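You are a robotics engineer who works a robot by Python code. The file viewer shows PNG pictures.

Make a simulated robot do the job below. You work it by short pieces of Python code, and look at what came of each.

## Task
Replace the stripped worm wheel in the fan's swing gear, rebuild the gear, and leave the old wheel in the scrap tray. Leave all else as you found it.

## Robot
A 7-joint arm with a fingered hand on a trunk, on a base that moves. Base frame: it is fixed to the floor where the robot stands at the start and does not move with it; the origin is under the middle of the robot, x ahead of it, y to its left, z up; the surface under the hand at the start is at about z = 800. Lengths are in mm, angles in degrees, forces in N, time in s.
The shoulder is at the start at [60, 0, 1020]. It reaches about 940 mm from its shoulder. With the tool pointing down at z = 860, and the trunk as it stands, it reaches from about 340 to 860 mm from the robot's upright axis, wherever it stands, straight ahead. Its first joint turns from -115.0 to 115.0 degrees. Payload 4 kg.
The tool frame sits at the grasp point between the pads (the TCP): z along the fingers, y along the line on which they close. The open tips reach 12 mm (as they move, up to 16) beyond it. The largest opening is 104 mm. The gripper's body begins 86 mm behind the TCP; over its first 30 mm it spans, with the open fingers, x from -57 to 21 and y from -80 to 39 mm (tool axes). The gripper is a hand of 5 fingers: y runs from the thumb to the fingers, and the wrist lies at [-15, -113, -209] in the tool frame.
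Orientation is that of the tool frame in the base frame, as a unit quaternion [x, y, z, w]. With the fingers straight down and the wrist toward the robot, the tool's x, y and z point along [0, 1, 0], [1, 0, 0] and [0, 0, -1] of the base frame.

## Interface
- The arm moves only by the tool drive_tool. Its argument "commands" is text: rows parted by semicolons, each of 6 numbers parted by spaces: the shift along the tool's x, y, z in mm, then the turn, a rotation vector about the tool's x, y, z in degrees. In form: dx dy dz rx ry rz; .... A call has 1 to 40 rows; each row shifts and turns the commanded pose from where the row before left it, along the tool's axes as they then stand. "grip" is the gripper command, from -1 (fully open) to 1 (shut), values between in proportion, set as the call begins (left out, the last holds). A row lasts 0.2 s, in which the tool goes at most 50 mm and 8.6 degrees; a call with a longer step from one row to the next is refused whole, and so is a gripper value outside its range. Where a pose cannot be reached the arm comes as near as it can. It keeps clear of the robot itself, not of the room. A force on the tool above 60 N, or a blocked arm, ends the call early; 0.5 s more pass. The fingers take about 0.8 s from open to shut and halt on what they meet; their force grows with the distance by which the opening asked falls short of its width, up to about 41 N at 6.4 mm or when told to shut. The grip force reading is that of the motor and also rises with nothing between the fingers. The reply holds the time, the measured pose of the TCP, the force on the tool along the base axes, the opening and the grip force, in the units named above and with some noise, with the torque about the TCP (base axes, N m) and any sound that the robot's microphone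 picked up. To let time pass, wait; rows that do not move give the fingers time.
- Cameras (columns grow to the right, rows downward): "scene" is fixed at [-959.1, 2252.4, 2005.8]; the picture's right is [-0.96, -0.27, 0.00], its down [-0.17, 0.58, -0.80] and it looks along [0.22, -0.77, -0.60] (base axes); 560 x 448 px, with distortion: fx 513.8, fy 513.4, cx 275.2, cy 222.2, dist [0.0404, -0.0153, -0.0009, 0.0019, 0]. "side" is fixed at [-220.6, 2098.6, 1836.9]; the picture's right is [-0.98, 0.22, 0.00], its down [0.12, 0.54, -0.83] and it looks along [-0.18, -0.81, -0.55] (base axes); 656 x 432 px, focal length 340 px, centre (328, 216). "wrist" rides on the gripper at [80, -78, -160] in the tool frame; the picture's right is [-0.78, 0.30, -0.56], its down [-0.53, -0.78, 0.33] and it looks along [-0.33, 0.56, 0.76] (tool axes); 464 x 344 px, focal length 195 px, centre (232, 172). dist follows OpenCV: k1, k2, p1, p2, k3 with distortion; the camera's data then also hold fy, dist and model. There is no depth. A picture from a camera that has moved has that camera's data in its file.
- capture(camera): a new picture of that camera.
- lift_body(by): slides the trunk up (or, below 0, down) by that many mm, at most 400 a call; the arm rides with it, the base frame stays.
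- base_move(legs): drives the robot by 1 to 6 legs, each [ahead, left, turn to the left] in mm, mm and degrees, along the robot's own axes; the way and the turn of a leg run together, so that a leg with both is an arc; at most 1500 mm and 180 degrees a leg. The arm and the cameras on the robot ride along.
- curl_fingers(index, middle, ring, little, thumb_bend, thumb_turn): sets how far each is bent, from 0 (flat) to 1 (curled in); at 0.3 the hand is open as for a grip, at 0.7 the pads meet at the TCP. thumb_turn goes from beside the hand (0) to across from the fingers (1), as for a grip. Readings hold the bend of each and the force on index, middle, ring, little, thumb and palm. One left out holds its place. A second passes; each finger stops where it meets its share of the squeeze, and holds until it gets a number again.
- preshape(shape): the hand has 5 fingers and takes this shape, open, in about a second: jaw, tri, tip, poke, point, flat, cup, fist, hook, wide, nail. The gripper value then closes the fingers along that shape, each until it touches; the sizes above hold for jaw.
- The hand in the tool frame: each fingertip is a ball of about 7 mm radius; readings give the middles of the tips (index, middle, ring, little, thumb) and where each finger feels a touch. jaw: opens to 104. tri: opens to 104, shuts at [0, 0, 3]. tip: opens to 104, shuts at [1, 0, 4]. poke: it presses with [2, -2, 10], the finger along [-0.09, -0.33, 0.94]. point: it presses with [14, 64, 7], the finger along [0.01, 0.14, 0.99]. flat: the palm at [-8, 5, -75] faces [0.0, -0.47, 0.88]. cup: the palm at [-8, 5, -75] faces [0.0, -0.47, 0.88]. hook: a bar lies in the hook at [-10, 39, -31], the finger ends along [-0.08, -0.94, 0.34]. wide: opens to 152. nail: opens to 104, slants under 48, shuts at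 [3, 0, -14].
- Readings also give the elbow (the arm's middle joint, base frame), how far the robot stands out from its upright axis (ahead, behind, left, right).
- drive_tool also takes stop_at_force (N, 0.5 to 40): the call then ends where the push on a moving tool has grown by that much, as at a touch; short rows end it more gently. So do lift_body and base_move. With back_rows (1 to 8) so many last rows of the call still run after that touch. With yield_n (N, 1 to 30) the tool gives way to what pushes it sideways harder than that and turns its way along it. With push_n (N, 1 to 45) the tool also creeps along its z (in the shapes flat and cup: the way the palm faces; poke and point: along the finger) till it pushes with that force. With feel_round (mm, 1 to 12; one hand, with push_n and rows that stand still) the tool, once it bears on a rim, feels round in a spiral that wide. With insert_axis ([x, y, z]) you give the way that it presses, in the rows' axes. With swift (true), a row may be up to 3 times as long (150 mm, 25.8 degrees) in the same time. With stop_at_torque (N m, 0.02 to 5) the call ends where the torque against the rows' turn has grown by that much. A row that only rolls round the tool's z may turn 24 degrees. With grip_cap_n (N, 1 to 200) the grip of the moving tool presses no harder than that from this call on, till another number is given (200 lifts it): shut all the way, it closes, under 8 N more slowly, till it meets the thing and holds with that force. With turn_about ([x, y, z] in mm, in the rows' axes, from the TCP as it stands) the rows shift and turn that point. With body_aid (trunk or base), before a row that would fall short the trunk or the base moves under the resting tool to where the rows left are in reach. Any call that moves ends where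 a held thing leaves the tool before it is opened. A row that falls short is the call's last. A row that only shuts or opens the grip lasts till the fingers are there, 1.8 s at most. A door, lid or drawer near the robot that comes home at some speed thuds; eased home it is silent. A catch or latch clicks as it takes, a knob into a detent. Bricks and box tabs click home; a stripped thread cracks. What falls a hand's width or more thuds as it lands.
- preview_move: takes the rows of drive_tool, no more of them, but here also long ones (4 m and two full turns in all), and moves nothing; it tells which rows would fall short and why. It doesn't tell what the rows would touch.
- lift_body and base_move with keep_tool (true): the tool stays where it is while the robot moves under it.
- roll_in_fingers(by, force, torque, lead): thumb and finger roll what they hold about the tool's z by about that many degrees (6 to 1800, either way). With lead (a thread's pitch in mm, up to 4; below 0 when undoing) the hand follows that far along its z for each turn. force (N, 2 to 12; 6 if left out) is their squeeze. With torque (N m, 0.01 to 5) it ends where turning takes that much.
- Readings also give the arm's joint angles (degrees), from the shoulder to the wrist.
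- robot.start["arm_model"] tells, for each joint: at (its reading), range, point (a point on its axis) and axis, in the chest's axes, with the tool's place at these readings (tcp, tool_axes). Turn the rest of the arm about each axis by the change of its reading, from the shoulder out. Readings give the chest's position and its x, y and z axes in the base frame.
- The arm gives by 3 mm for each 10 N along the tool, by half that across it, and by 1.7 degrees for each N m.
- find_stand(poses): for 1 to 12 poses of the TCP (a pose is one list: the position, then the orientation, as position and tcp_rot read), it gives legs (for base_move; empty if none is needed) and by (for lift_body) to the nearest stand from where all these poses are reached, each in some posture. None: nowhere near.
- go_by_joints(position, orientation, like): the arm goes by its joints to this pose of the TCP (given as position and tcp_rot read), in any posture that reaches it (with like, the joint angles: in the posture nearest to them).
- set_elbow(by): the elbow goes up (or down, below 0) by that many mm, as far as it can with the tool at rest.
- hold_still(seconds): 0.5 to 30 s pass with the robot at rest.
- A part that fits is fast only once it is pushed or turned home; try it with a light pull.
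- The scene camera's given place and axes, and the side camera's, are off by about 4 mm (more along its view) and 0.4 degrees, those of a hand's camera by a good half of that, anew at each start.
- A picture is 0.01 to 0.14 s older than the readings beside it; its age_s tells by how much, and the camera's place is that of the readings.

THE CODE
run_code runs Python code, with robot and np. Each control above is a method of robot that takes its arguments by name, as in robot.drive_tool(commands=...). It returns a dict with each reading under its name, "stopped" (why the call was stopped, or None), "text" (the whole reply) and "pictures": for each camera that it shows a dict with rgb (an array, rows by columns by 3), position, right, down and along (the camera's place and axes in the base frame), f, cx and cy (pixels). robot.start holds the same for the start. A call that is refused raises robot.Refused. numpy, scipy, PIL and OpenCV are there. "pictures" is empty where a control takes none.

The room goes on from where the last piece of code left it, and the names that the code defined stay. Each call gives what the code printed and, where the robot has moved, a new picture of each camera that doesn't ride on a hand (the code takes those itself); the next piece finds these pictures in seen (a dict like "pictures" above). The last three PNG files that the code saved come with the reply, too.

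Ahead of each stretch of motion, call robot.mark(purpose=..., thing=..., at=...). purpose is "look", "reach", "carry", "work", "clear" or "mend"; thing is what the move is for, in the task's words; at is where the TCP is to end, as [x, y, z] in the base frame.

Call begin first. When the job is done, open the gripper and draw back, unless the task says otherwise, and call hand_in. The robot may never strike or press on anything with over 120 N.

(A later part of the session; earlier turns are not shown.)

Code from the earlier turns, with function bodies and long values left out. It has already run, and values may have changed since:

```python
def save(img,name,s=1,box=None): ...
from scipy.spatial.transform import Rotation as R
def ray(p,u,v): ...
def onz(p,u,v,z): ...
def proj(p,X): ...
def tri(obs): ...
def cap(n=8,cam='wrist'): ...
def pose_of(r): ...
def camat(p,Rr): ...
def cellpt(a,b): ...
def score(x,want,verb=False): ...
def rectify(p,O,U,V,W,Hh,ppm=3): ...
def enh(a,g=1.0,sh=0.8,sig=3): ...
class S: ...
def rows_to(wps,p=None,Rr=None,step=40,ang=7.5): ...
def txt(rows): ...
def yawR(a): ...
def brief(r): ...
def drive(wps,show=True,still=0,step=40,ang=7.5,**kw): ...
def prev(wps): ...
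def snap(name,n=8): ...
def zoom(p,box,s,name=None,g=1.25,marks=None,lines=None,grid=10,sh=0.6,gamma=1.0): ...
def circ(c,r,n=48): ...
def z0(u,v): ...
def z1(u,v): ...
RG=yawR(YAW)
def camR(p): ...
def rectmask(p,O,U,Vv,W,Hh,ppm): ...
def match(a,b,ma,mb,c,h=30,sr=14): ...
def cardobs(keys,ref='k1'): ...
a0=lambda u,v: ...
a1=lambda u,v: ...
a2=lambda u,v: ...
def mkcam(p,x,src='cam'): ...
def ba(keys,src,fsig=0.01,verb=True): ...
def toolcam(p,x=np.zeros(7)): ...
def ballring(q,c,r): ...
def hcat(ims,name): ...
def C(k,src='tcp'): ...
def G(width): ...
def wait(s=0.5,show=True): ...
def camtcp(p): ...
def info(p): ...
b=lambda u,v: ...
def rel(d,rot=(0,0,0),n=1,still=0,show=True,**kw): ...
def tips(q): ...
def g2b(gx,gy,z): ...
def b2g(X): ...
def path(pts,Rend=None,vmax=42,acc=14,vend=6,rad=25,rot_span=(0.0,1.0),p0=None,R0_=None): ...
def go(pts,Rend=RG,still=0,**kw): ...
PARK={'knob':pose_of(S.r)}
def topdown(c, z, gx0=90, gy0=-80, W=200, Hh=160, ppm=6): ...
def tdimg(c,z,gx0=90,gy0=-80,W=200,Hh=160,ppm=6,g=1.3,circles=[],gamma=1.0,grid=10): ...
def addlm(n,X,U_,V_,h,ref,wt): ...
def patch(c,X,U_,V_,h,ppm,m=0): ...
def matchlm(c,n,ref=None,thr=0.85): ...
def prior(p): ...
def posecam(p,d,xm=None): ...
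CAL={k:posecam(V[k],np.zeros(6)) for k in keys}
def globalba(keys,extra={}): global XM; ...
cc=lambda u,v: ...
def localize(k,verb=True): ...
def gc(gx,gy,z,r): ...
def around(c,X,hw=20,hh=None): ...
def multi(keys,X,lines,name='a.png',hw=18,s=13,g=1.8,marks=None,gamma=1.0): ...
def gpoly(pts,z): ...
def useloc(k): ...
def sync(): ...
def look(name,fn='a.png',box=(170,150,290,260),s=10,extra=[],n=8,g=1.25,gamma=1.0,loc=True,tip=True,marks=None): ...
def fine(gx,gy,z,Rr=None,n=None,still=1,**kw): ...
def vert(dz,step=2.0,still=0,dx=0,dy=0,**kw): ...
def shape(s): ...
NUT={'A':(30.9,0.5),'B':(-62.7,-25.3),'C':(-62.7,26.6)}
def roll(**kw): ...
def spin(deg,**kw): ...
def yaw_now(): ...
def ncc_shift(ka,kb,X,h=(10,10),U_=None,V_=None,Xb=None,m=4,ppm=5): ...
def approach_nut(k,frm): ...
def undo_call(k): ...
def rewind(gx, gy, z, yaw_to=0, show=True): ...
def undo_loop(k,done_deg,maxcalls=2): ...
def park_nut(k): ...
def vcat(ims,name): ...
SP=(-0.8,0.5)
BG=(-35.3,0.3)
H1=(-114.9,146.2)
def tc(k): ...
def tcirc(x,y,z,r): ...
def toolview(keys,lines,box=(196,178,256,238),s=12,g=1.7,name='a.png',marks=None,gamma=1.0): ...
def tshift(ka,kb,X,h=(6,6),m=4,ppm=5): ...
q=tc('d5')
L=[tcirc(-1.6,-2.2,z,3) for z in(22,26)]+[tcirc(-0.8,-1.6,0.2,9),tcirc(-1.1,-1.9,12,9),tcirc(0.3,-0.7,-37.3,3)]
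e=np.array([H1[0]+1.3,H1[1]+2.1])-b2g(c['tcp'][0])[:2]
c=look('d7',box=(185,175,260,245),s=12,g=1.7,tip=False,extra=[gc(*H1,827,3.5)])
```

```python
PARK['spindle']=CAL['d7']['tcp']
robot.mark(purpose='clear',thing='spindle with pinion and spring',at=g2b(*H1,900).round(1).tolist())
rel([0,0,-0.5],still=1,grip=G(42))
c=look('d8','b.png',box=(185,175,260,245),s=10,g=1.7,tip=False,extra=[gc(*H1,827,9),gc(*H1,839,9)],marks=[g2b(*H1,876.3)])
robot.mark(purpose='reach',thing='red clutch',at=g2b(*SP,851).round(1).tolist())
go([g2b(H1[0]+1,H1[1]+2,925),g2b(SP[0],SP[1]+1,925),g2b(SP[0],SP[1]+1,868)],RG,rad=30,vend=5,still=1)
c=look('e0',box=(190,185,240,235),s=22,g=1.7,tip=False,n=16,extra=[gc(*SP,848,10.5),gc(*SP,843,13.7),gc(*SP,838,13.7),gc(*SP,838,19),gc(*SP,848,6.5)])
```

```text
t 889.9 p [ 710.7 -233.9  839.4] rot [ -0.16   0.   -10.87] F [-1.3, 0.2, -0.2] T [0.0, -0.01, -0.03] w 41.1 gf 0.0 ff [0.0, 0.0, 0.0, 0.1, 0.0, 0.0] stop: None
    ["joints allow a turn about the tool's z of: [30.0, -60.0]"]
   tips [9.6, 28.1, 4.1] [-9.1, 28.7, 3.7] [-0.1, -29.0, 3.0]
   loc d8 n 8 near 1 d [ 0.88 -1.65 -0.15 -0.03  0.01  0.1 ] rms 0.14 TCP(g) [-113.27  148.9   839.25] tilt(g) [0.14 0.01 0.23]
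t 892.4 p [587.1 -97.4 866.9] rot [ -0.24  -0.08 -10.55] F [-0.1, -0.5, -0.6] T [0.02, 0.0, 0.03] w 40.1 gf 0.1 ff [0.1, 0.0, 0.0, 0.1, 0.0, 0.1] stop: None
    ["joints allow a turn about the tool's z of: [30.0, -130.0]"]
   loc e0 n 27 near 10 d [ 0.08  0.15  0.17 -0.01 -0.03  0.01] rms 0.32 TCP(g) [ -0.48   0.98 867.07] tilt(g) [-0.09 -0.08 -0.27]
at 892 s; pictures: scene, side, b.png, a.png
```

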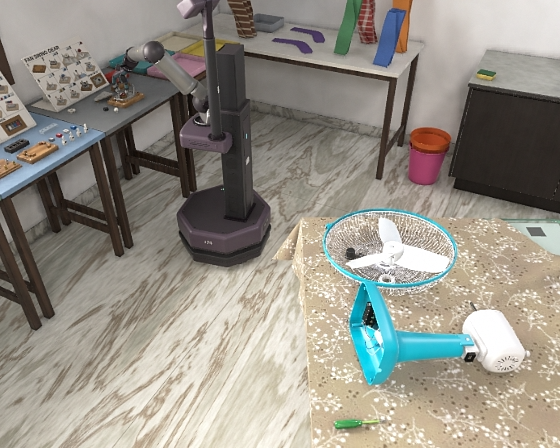

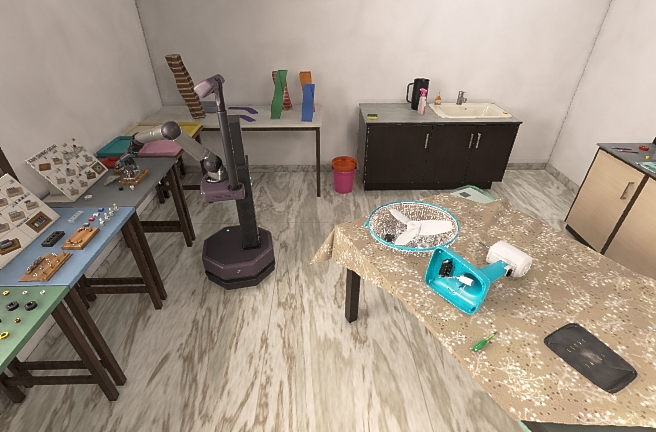

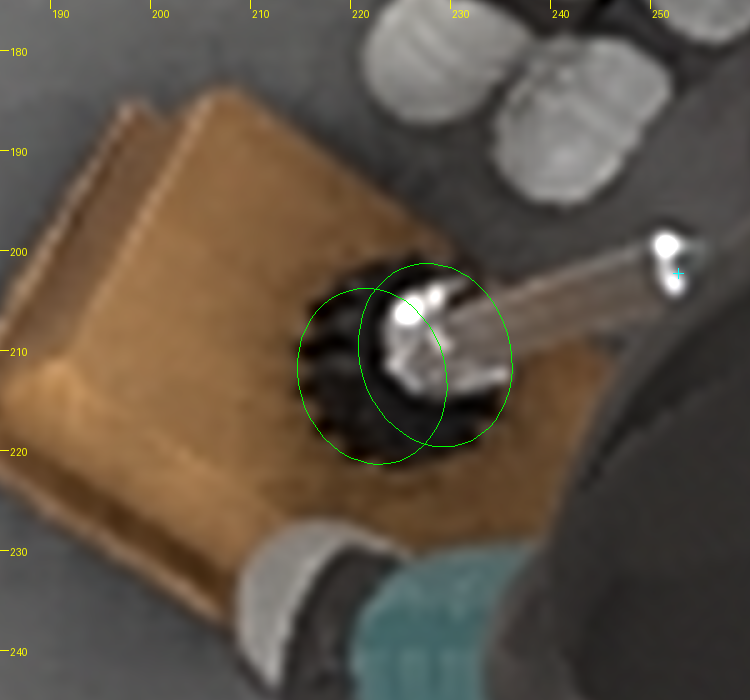

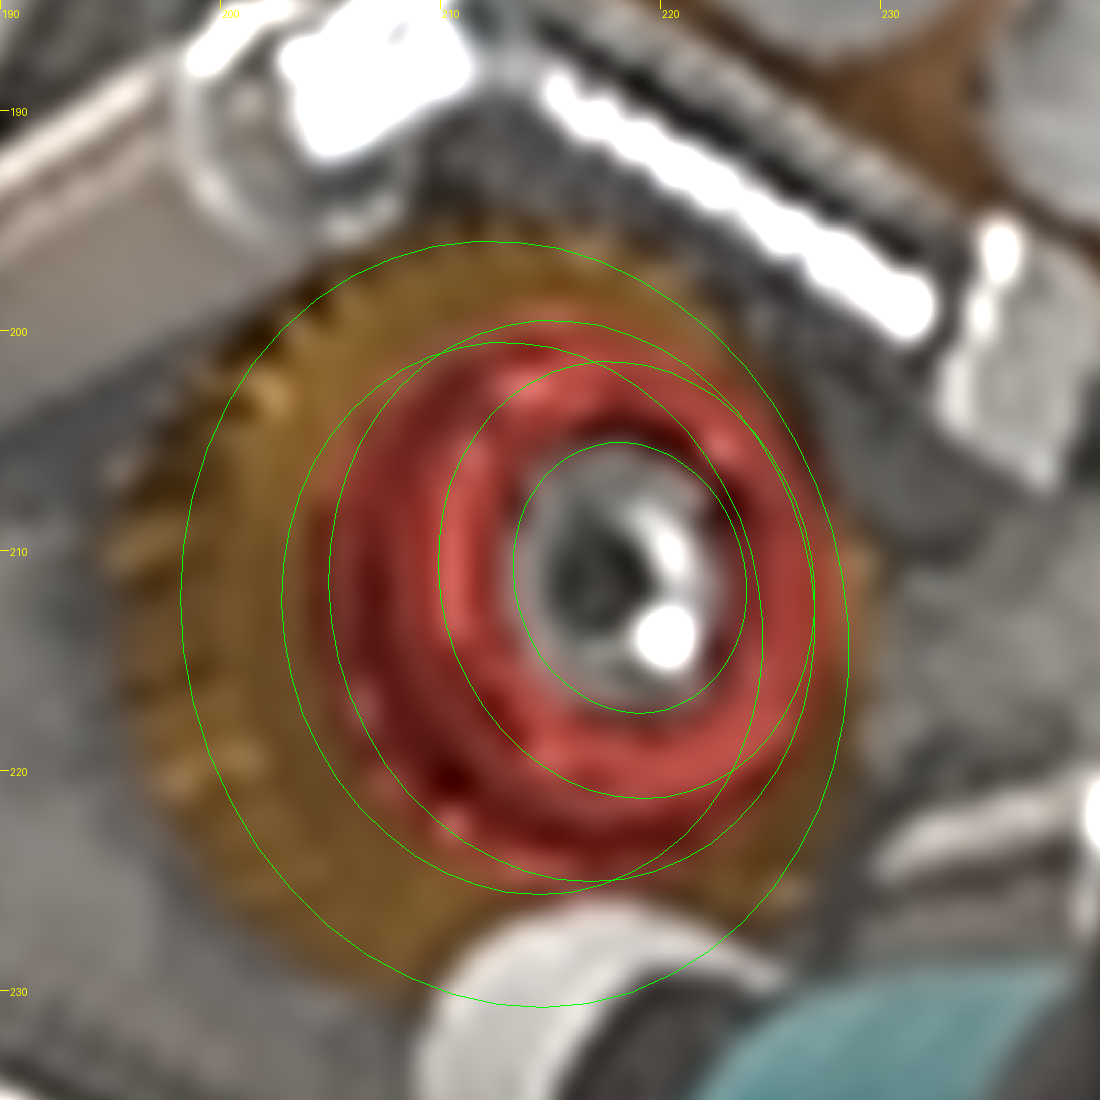

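```python
SP=(-0.8,0.5)
RT2=RG*R.from_euler('x',-1.5,degrees=True)
fine(SP[0]+0.3,SP[1]+1.3,856,RT2,n=3,still=2,grip=G(26))
c=look('e1',None)
e=np.array([SP[0]+0.3,SP[1]+1.3])-b2g(c['tcp'][0])[:2];print(e,S.r['fingertips'])
vert(-7,0.7,dx=e[0],dy=e[1],stop_at_force=1.8)
wait()
c=look('e2',box=(195,180,255,240),s=16,g=1.7,extra=[gc(*SP,848,11),gc(*SP,840,13.5)])
```

```text
t 894.1 p [586.3 -95.9 857.2] rot [ -0.16  -1.62 -11.03] F [0.6, 1.0, 0.2] T [-0.01, 0.02, 0.01] w 27.2 gf 0.2 ff [0.0, 0.1, 0.1, 0.1, 0.0, 0.1] stop: None
    ['mean force: [-0.06, -0.09, 0.32]', "joints allow a turn about the tool's z of: [30.0, -140.0]"]
   loc e1 n 26 near 10 d [ 1.42 -1.29 -0.47  0.08  0.    0.08] rms 0.57 TCP(g) [ -0.31   1.51 856.73] tilt(g) [-1.62  0.02  0.23]
[-0.19  0.29] [[9.1, 20.2, 4.7], [-9.3, 19.4, 4.8], [-24.6, -7.9, -56.6], [-35.7, -9.1, -62.6], [-0.1, -20.8, 2.7]]
t 896.5 p [588.4 -96.6 850. ] rot [ -0.16  -1.62 -11.03] F [-0.3, 1.0, 1.0] T [0.0, 0.01, 0.03] w 27.6 gf 0.1 ff [0.4, 0.1, 0.1, 0.1, 0.6, 0.0] stop: None
    ['touch: [[13.5, 21.1, 12.7], -, -, -, [-0.5, -19.2, 9.4]]', "joints allow a turn about the tool's z of: [30.0, -150.0]"]
t 897.0 p [588.5 -96.8 850. ] rot [ -0.16  -1.62 -11.03] F [-0.2, 0.8, 1.4] T [-0.02, 0.02, 0.01] w 26.8 gf 0.1 ff [0.3, 0.0, 0.0, 0.0, 1.2, 0.1] stop: None
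    ['mean force: [-0.16, -0.03, 1.11]', 'touch: [[13.4, 20.6, 12.3], -, -, -, [0.2, -20.5, 9.7]]']
   tips [9.1, 20.2, 4.7] [-0.1, -20.8, 2.7] bend [0.6, 0.6, 0.95, 0.96, 0.6, 1.0]
   loc e2 n 25 near 10 d [-0.82 -0.5  -0.02 -0.03 -0.02 -0.01] rms 0.44 TCP(g) [ -0.43   1.48 849.98] tilt(g) [-1.62  0.16  0.18]
at 897 s; pictures: scene, side, a.png
```

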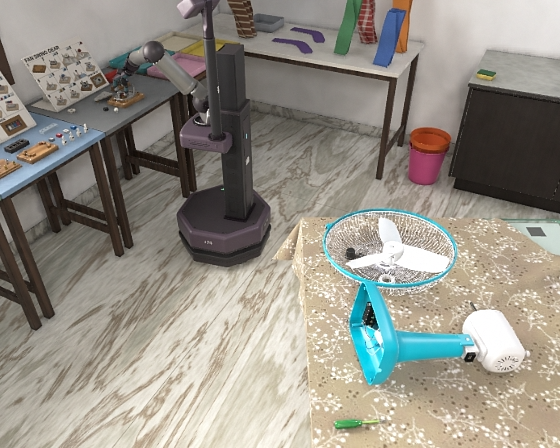

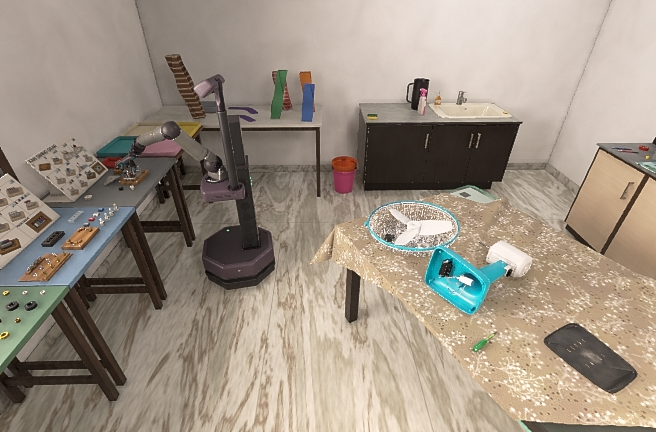

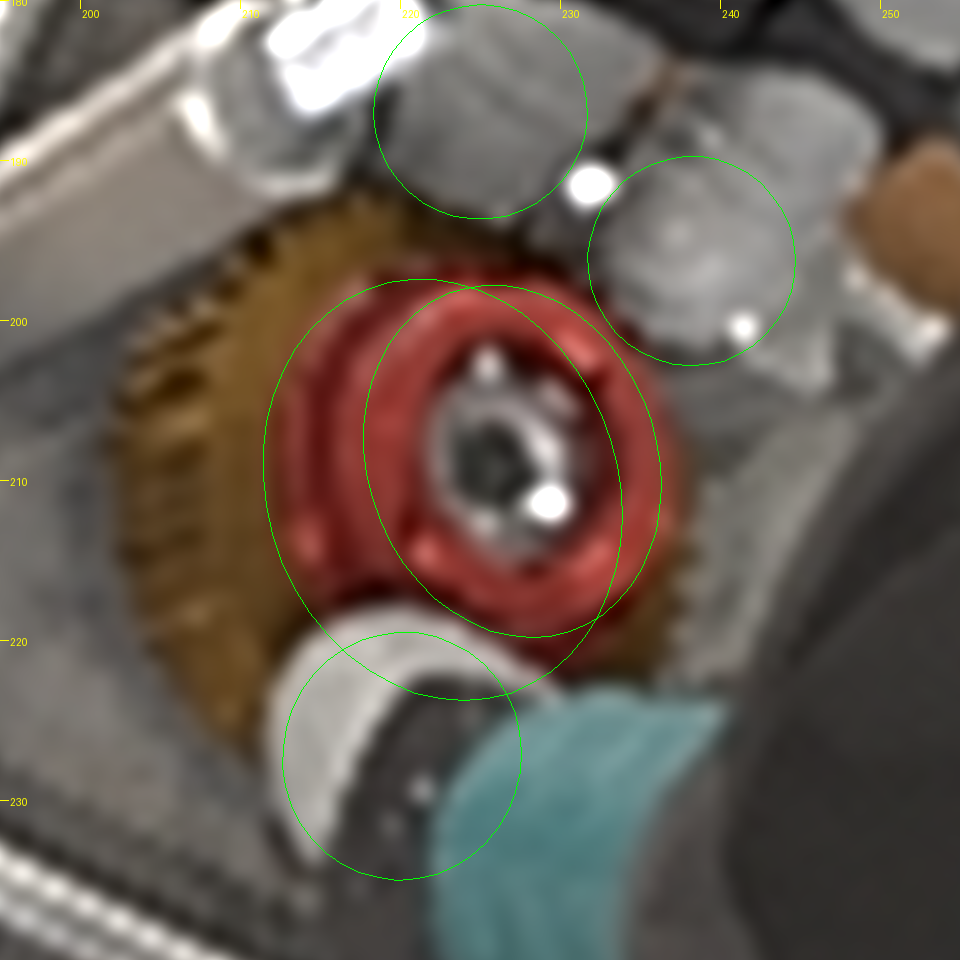

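```python
vert(-(-1.2),1.3,still=4,grip=1,grip_cap_n=3)
c=look('e3',box=(195,180,255,240),s=16,g=1.7,extra=[gc(*SP,848,11),gc(*SP,840,13.5)]);print(S.r['fingertips'])
```

```text
t 898.4 p [586.2 -97.3 852.2] rot [ -0.16  -1.62 -11.03] F [-2.8, 0.5, 3.0] T [0.01, 0.01, 0.01] w 17.3 gf 3.3 ff [1.8, 0.0, 0.0, 0.0, 3.7, 0.0] stop: None
    ['mean force: [-0.91, 0.31, 2.34]', 'touch: [[7.6, 11.9, 9.1], -, -, -, [-0.7, -16.2, 8.7]]', "joints allow a turn about the tool's z of: [30.0, -150.0]"]
   loc e3 n 25 near 10 d [ 1.28 -0.07 -0.87  0.01  0.02  0.06] rms 0.41 TCP(g) [ -0.53   1.31 851.33] tilt(g) [-1.6   0.13  0.23]
[[8.5, 13.3, 4.1], [-8.7, 15.6, 3.1], [-25.6, -6.6, -60.2], [-36.0, -7.1, -65.9], [-1.4, -18.5, 2.8]]
at 898 s; pictures: scene, side, a.png
```

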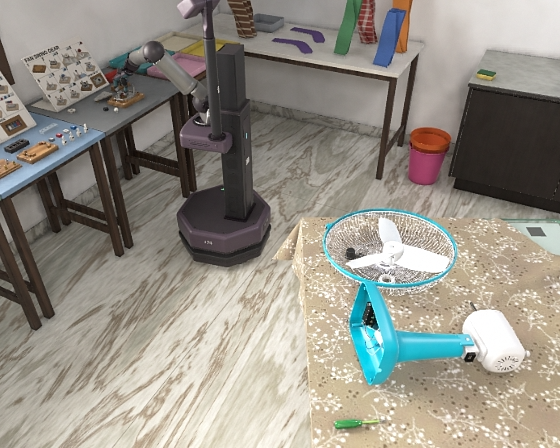

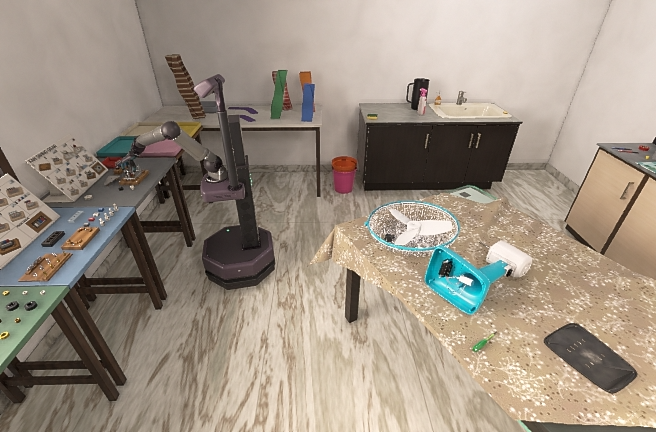

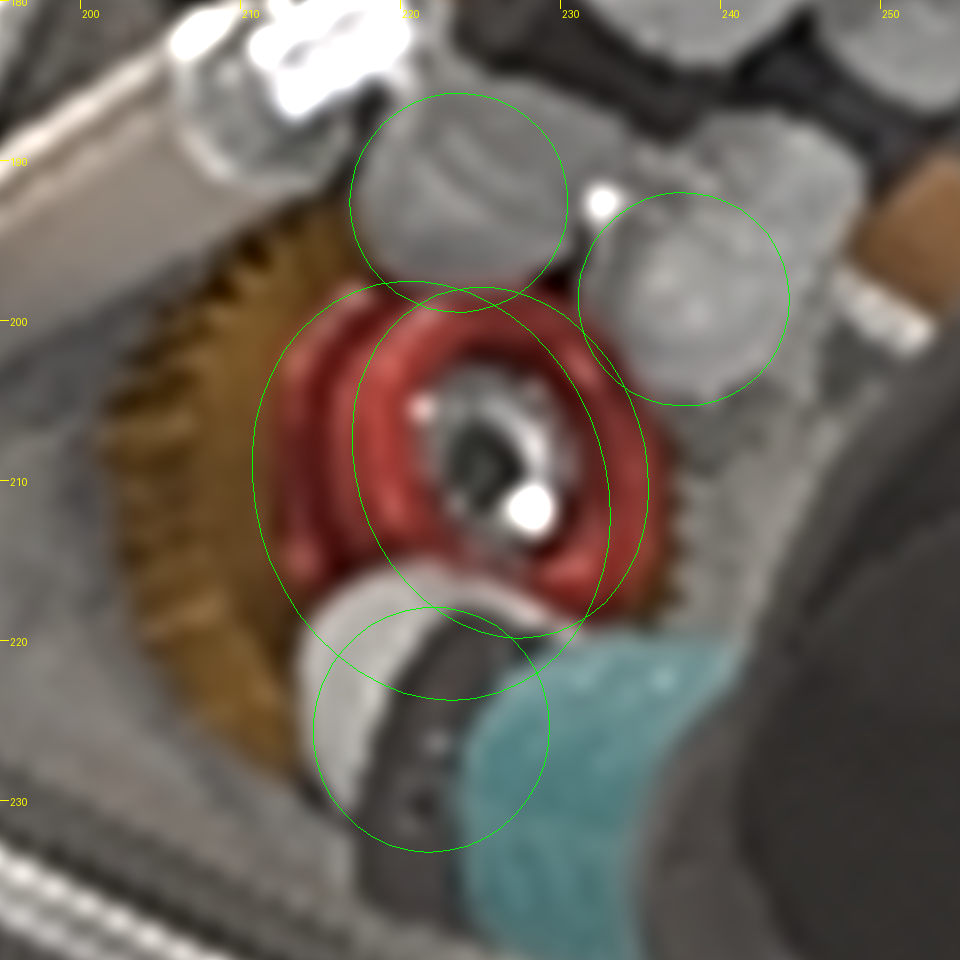

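```python
robot.mark(purpose='work',thing='red clutch',at=g2b(*SP,870).round(1).tolist())
rel([0,0,-2.0],n=2,still=5)
c=look('e4',box=(195,180,255,240),s=16,g=1.7,extra=[gc(*SP,848,11),gc(*SP,840,13.5)])
```

```text
t 899.9 p [587.  -97.1 851.7] rot [ -0.16  -1.62 -11.03] F [-1.6, 0.7, -1.2] T [0.0, 0.03, 0.01] w 17.1 gf 3.1 ff [0.9, 0.0, 0.0, 0.1, 2.2, 0.0] stop: None
    ['mean force: [-1.54, 0.91, -0.72]', 'touch: [[5.2, 9.4, 4.7], -, -, -, [-1.2, -11.9, 3.8]]', "joints allow a turn about the tool's z of: [30.0, -140.0]"]
   tips [8.5, 13.3, 4.1] [-8.7, 15.6, 3.1] [0.3, -16.5, 3.1]
   loc e4 n 26 near 11 d [ 0.49 -0.76  0.44  0.07  0.   -0.03] rms 0.45 TCP(g) [ -1.01   1.4  852.14] tilt(g) [-1.7   0.05  0.19]
at 900 s; pictures: scene, side, a.png
```

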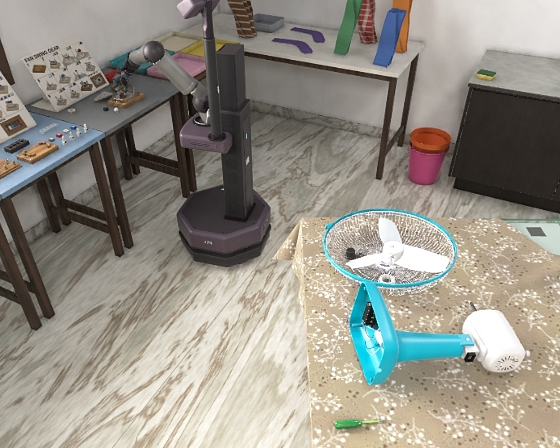

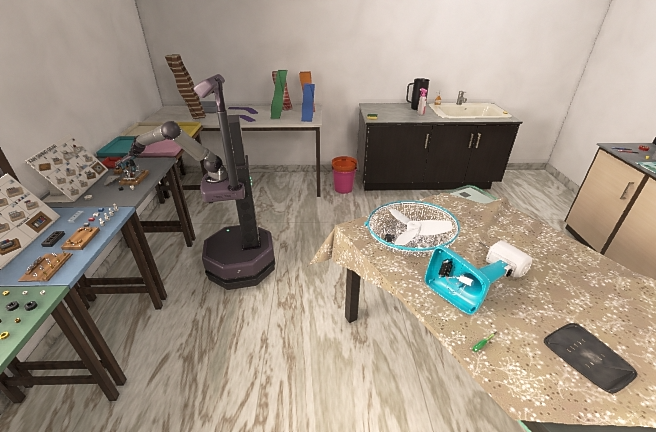

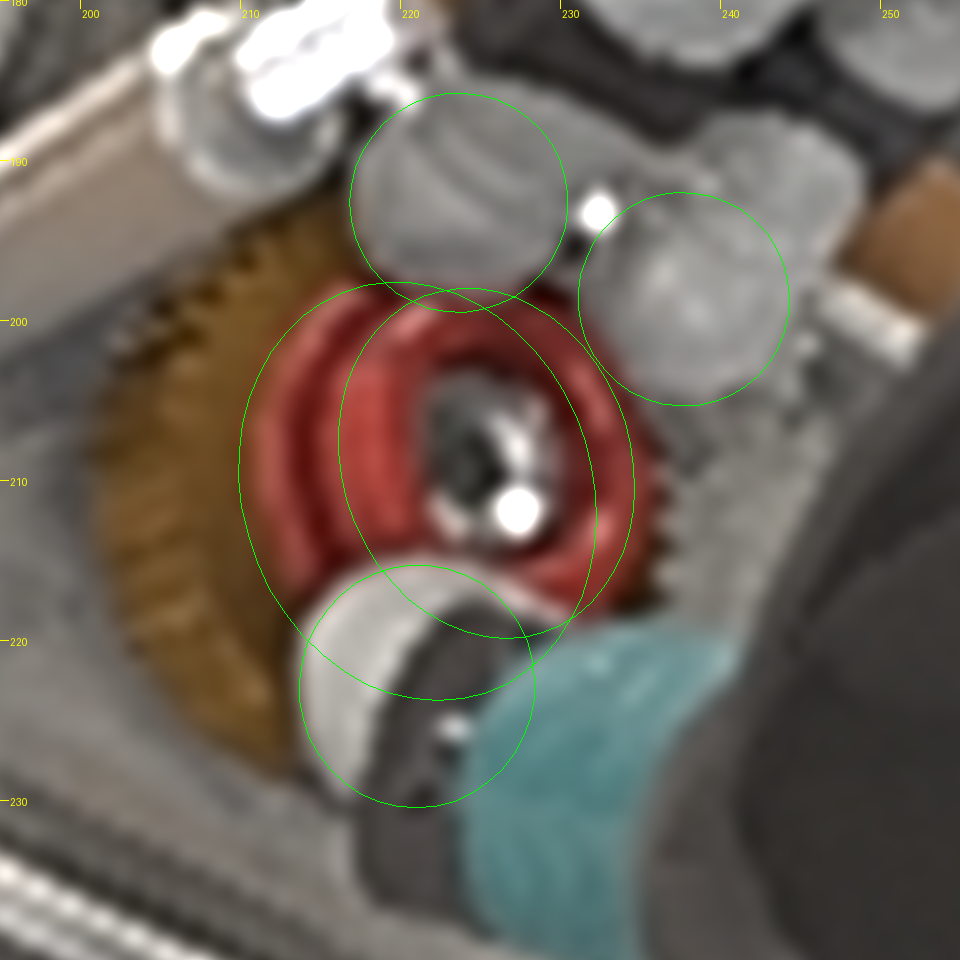

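```python
robot.mark(purpose='mend',thing='red clutch',at=g2b(*SP,852).round(1).tolist())
rel([0.4,-0.2,0],still=2,grip=G(26))
c=look('e5',None)
rel([0,0,0],still=4,grip=1,grip_cap_n=3)
c=look('e6',box=(195,180,255,240),s=16,g=1.7,extra=[gc(*SP,848,11),gc(*SP,840,13.5)])
```

```text
t 901.5 p [586.9 -96.7 852.1] rot [ -0.16  -1.62 -11.03] F [0.1, -0.4, -0.2] T [-0.02, 0.0, 0.02] w 25.0 gf 0.0 ff [0.0, 0.1, 0.1, 0.1, 0.0, 0.0] stop: None
    ['mean force: [-0.09, 0.22, -0.04]', "joints allow a turn about the tool's z of: [30.0, -140.0]"]
   tips [8.9, 20.2, 4.1] [-8.9, 20.1, 2.9] [-0.9, -21.4, 3.2]
   loc e5 n 26 near 11 d [ 0.53 -0.65  0.5   0.07  0.02 -0.05] rms 0.31 TCP(g) [ -0.53   1.25 852.6 ] tilt(g) [-1.71  0.04  0.2 ]
t 903.3 p [586.7 -96.6 852.1] rot [ -0.16  -1.62 -11.03] F [-0.9, -0.2, 0.3] T [-0.02, -0.04, -0.01] w 13.7 gf 2.8 ff [1.6, 1.9, 0.1, 0.1, 4.1, 0.0] stop: None
    ['mean force: [-0.24, 0.1, 0.05]', 'touch: [[5.7, 8.1, 5.1], [-3.6, 12.7, 9.2], -, -, [-0.1, -10.4, 4.3]]', "joints allow a turn about the tool's z of: [30.0, -140.0]"]
   tips [9.5, 13.3, 4.0] [-8.0, 14.2, 3.8] [-0.1, -15.9, 2.7]
   loc e6 n 25 near 10 d [ 0.5  -0.74  0.39  0.08 -0.01 -0.03] rms 0.29 TCP(g) [ -0.56   1.03 852.49] tilt(g) [-1.72  0.05  0.19]
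at 903 s; pictures: scene, side, a.png
```

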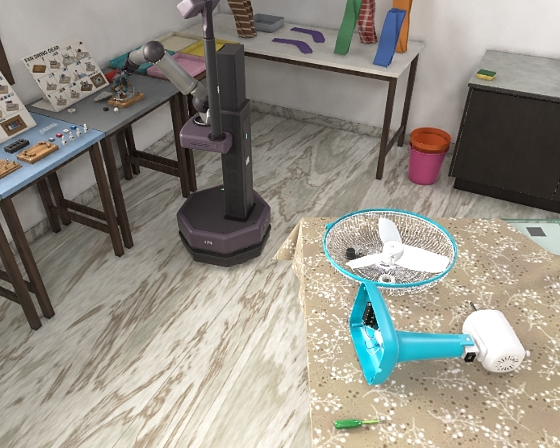

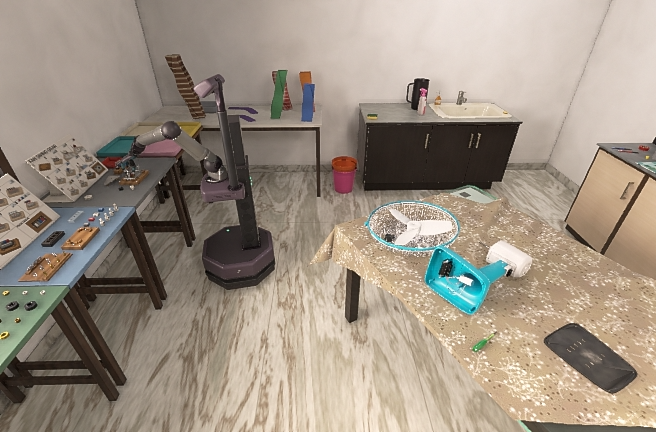

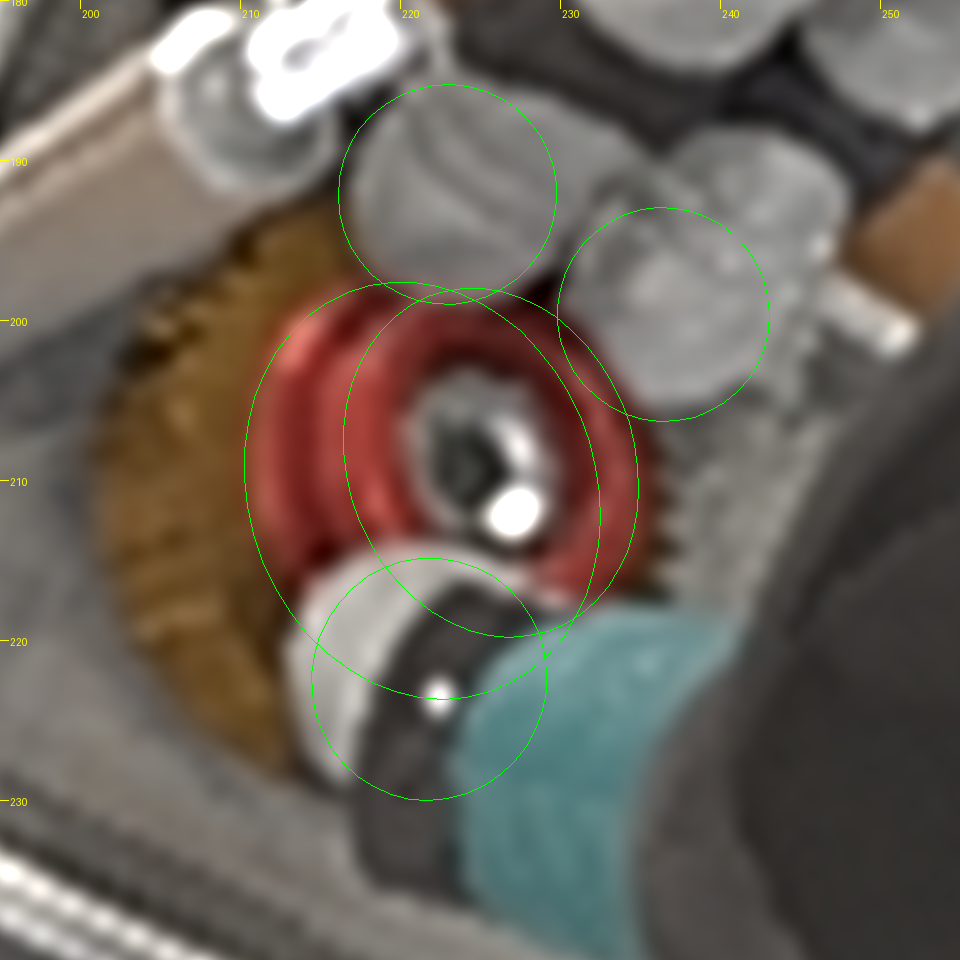

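```python
robot.mark(purpose='work',thing='red clutch',at=g2b(*SP,866).round(1).tolist())
vert(12,1.5,stop_at_force=2.5,still=2)
c=look('e7',box=(195,180,255,240),s=16,g=1.7,extra=[gc(*SP,840,19),gc(*SP,847,6.5)]);print(S.r['fingertips'])
```

```text
t 905.5 p [587.9 -96.5 865.4] rot [ -0.16  -1.62 -11.03] F [-0.3, 0.0, -0.7] T [0.0, -0.04, 0.02] w 13.8 gf 2.9 ff [0.2, 1.7, 0.0, 0.0, 1.7, 0.0] stop: None
    ['mean force: [0.14, 0.18, -0.18]', 'touch: [-, [-4.1, 11.6, 11.7], -, -, [0.9, -8.1, 5.4]]', "joints allow a turn about the tool's z of: [30.0, -140.0]"]
   loc e7 n 27 near 10 d [-0.65 -0.49 -0.96  0.04  0.02 -0.  ] rms 0.28 TCP(g) [ -0.21   1.01 864.44] tilt(g) [-1.66  0.03  0.23]
[[9.2, 10.7, 2.5], [-10.1, 15.3, 3.2], [-24.8, -5.2, -60.1], [-36.1, -6.8, -66.0], [1.2, -13.9, 3.2]]
at 906 s; pictures: scene, side, a.png
```

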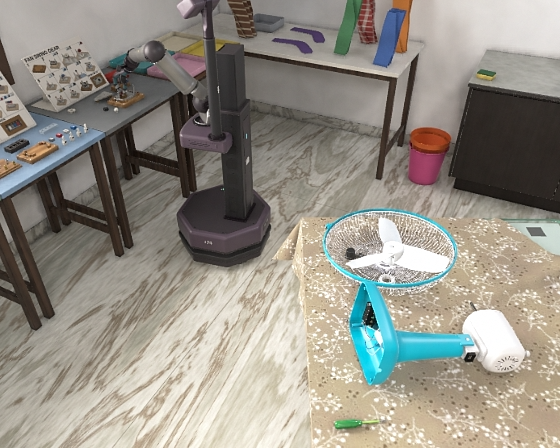

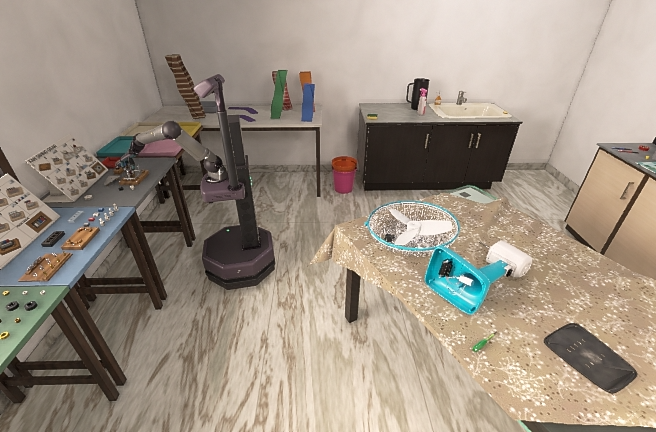

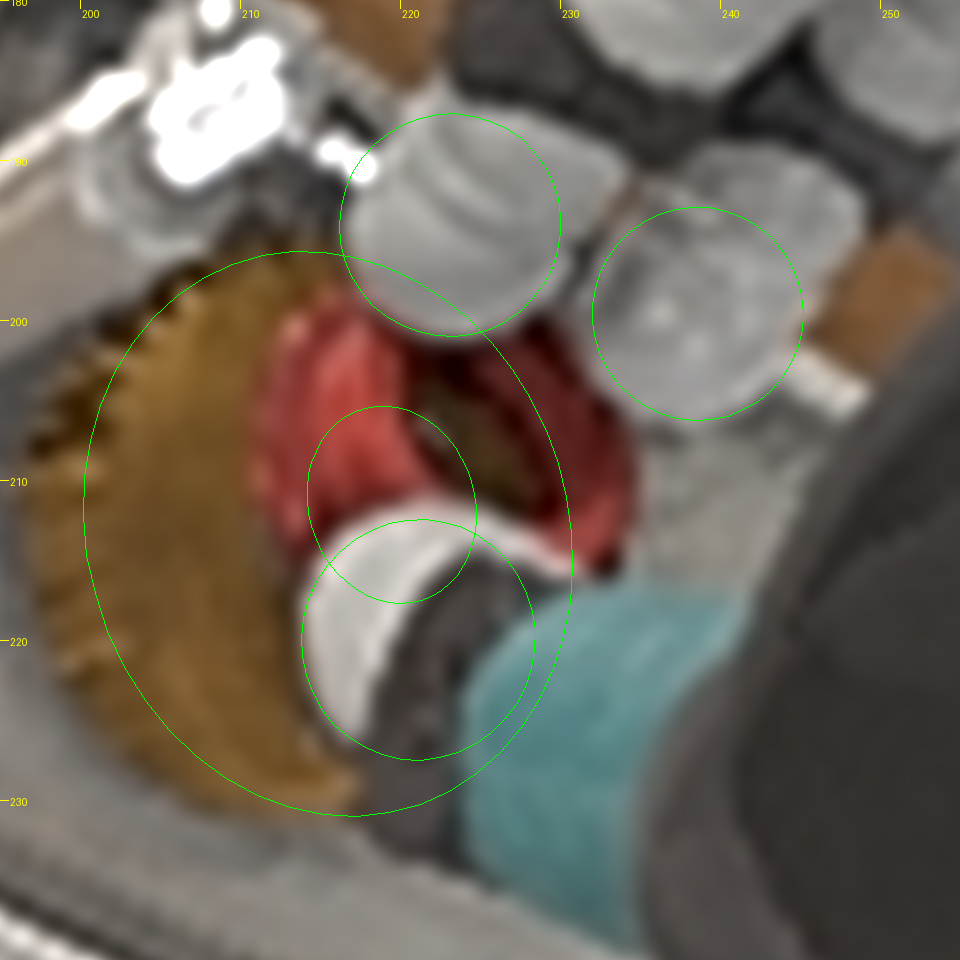

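```python
wait()
c=look('e8',box=(195,180,255,240),s=16,g=1.9,tip=False);print(S.r['fingertips'])
```

```text
t 906.0 p [587.9 -96.5 865.4] rot [ -0.16  -1.62 -11.03] F [0.5, -0.7, -0.4] T [0.0, 0.02, -0.02] w 13.8 gf 3.0 ff [0.3, 1.6, 0.0, 0.1, 1.7, 0.0] stop: None
    ['mean force: [-0.17, 0.0, 0.06]', 'touch: [-, [-4.7, 11.6, 11.3], -, -, [-0.4, -8.6, 5.8]]']
   tips [9.2, 10.7, 2.5] [1.2, -13.9, 3.2] bend [0.68, 0.64, 0.98, 0.99, 0.64, 1.0]
   loc e8 n 28 near 11 d [-0.65 -0.49 -1.04  0.03  0.    0.01] rms 0.28 TCP(g) [ -0.21   1.01 864.36] tilt(g) [-1.67  0.03  0.21]
[[9.2, 10.7, 2.5], [-10.1, 15.3, 3.2], [-24.8, -5.2, -60.1], [-36.1, -6.8, -66.0], [1.2, -13.9, 3.2]]
at 906 s; pictures: scene, side, a.png
```

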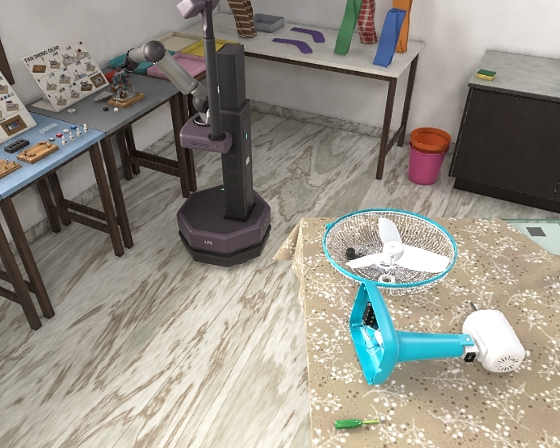

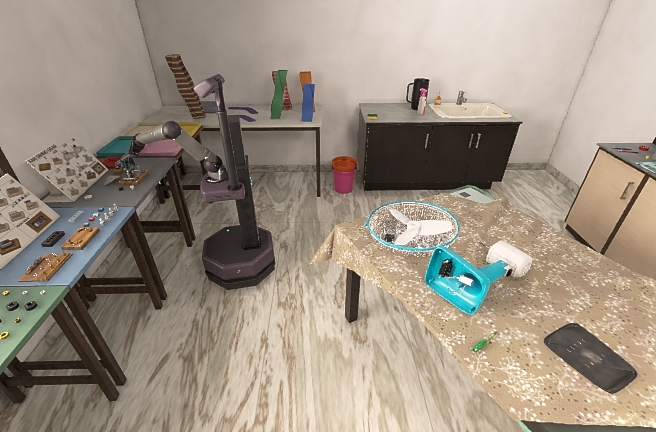

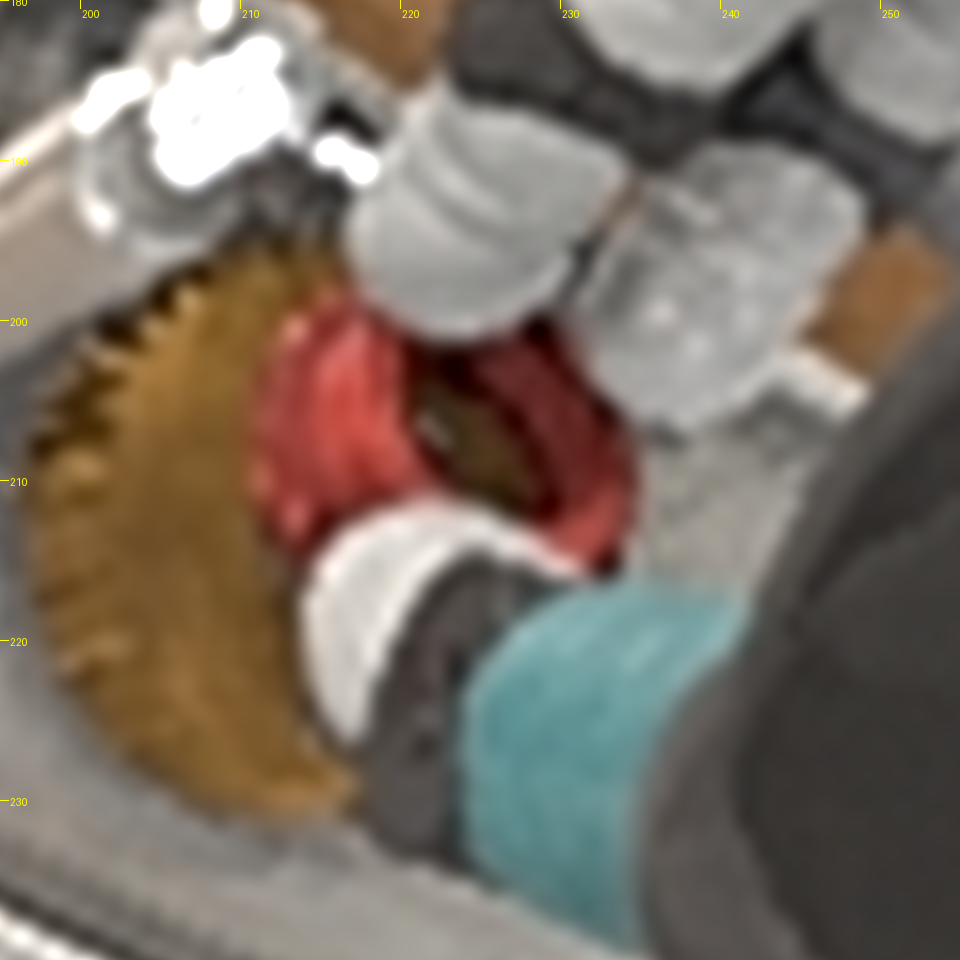

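```python
CP=(130,90)
robot.mark(purpose='carry',thing='red clutch',at=g2b(*CP,816).round(1).tolist())
go([g2b(-0.2,1,908),g2b(35,45,912),g2b(*CP,880),g2b(*CP,826)],RT2,rad=25,vmax=18,acc=4,vend=4)
c=look('e9','b.png',box=(195,180,255,240),s=10,g=1.7,tip=False)
vert(-14,0.8,stop_at_force=1.6)
c=look('e10',box=(195,180,255,240),s=10,g=1.7,tip=False)
```

```text
t 910.1 p [699.7  15.3 829.3] rot [ -0.24  -1.54 -10.55] F [-0.1, 0.1, 0.0] T [0.0, 0.02, -0.02] w 13.8 gf 2.7 ff [0.1, 1.6, 0.0, 0.0, 1.6, 0.0] stop: None
    ['touch: [-, [-4.9, 12.2, 10.7], -, -, [-1.1, -9.1, 6.2]]', "joints allow a turn about the tool's z of: [10.0, -110.0]"]
   loc e9 n 23 near 0 d [-1.34  0.73 -1.59 -0.    0.02 -0.  ] rms 0.22 TCP(g) [131.48  89.2  827.71] tilt(g) [-1.43  0.01 -0.34]
t 913.4 p [699.7  14.5 818.8] rot [ -0.24  -1.54 -10.55] F [-0.2, -0.3, 0.4] T [-0.03, 0.02, 0.01] w 14.2 gf 2.7 ff [0.6, 2.1, 0.1, 0.1, 1.8, 0.1] stop: stopped in row 14: the force on the tool changed by as much as was asked; the commanded pose now lies on the row's line, as far along as the tool got
    ['touch: [[6.4, 8.6, 9.5], [-6.3, 10.9, 9.6], -, -, [-1.0, -9.2, 5.5]]', "joints allow a turn about the tool's z of: [10.0, -120.0]", "stopped in row 14: the force on the tool changed by as much as was asked; the commanded pose now lies on the row's line, as far along as the tool got"]
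   loc e10 n 22 near 0 d [-1.01  1.13 -1.13 -0.03  0.02  0.01] rms 0.21 TCP(g) [131.15  89.6  817.67] tilt(g) [-1.46 -0.08 -0.17]
at 913 s; pictures: scene, side, b.png, a.png
```

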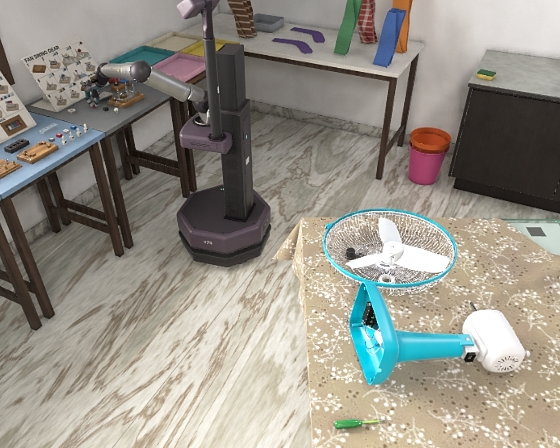

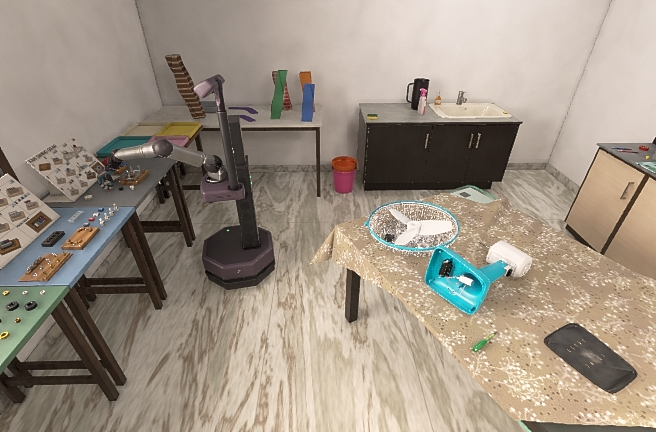

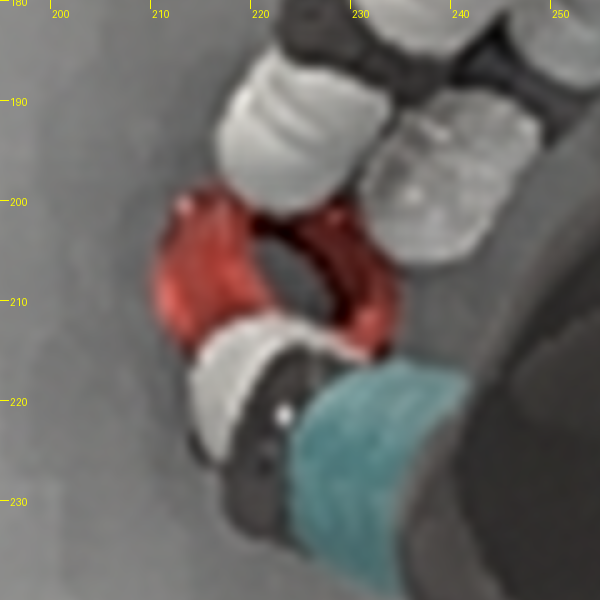

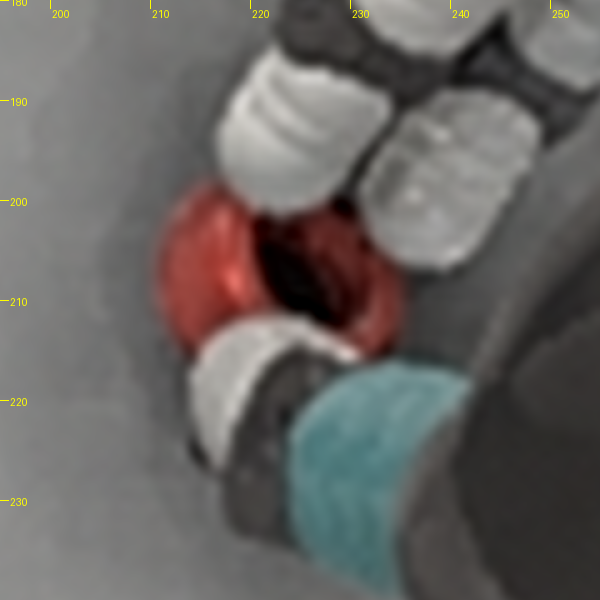

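```python
robot.mark(purpose='clear',thing='red clutch',at=g2b(*CP,870).round(1).tolist())
rel([0,0,0],still=2,grip=G(36))
c=look('e11','b.png',box=(195,180,255,240),s=12,g=1.5,tip=False)
cs=[(*SP,19.5),(*SP,6.5),(*NUT['A'],6),(*BG,7)]
ims=[tdimg(CAL[k],838.5,50,-40,100,80,8,g=1.5,circles=cs) for k in('d4','e0','b4','s0')]
vcat([hcat(ims[:2],None),hcat(ims[2:],None)],'a.png')
```

```text
t 915.0 p [699.9  14.  818.7] rot [ -0.24  -1.54 -10.55] F [-1.5, -0.1, -0.2] T [0.01, -0.02, 0.02] w 35.7 gf 0.1 ff [0.0, 0.0, 0.0, 0.0, 0.0, 0.0] stop: None
    ['mean force: [0.02, 0.31, 0.22]', "joints allow a turn about the tool's z of: [10.0, -120.0]"]
   tips [8.7, 24.9, 3.3] [-7.7, 25.0, 3.5] [0.6, -26.5, 3.1]
   loc e11 n 22 near 0 d [-0.97  1.13 -0.96 -0.03  0.02  0.02] rms 0.21 TCP(g) [130.7   89.93 817.74] tilt(g) [-1.45 -0.06 -0.18]
at 915 s; pictures: scene, side, b.png, a.png
```

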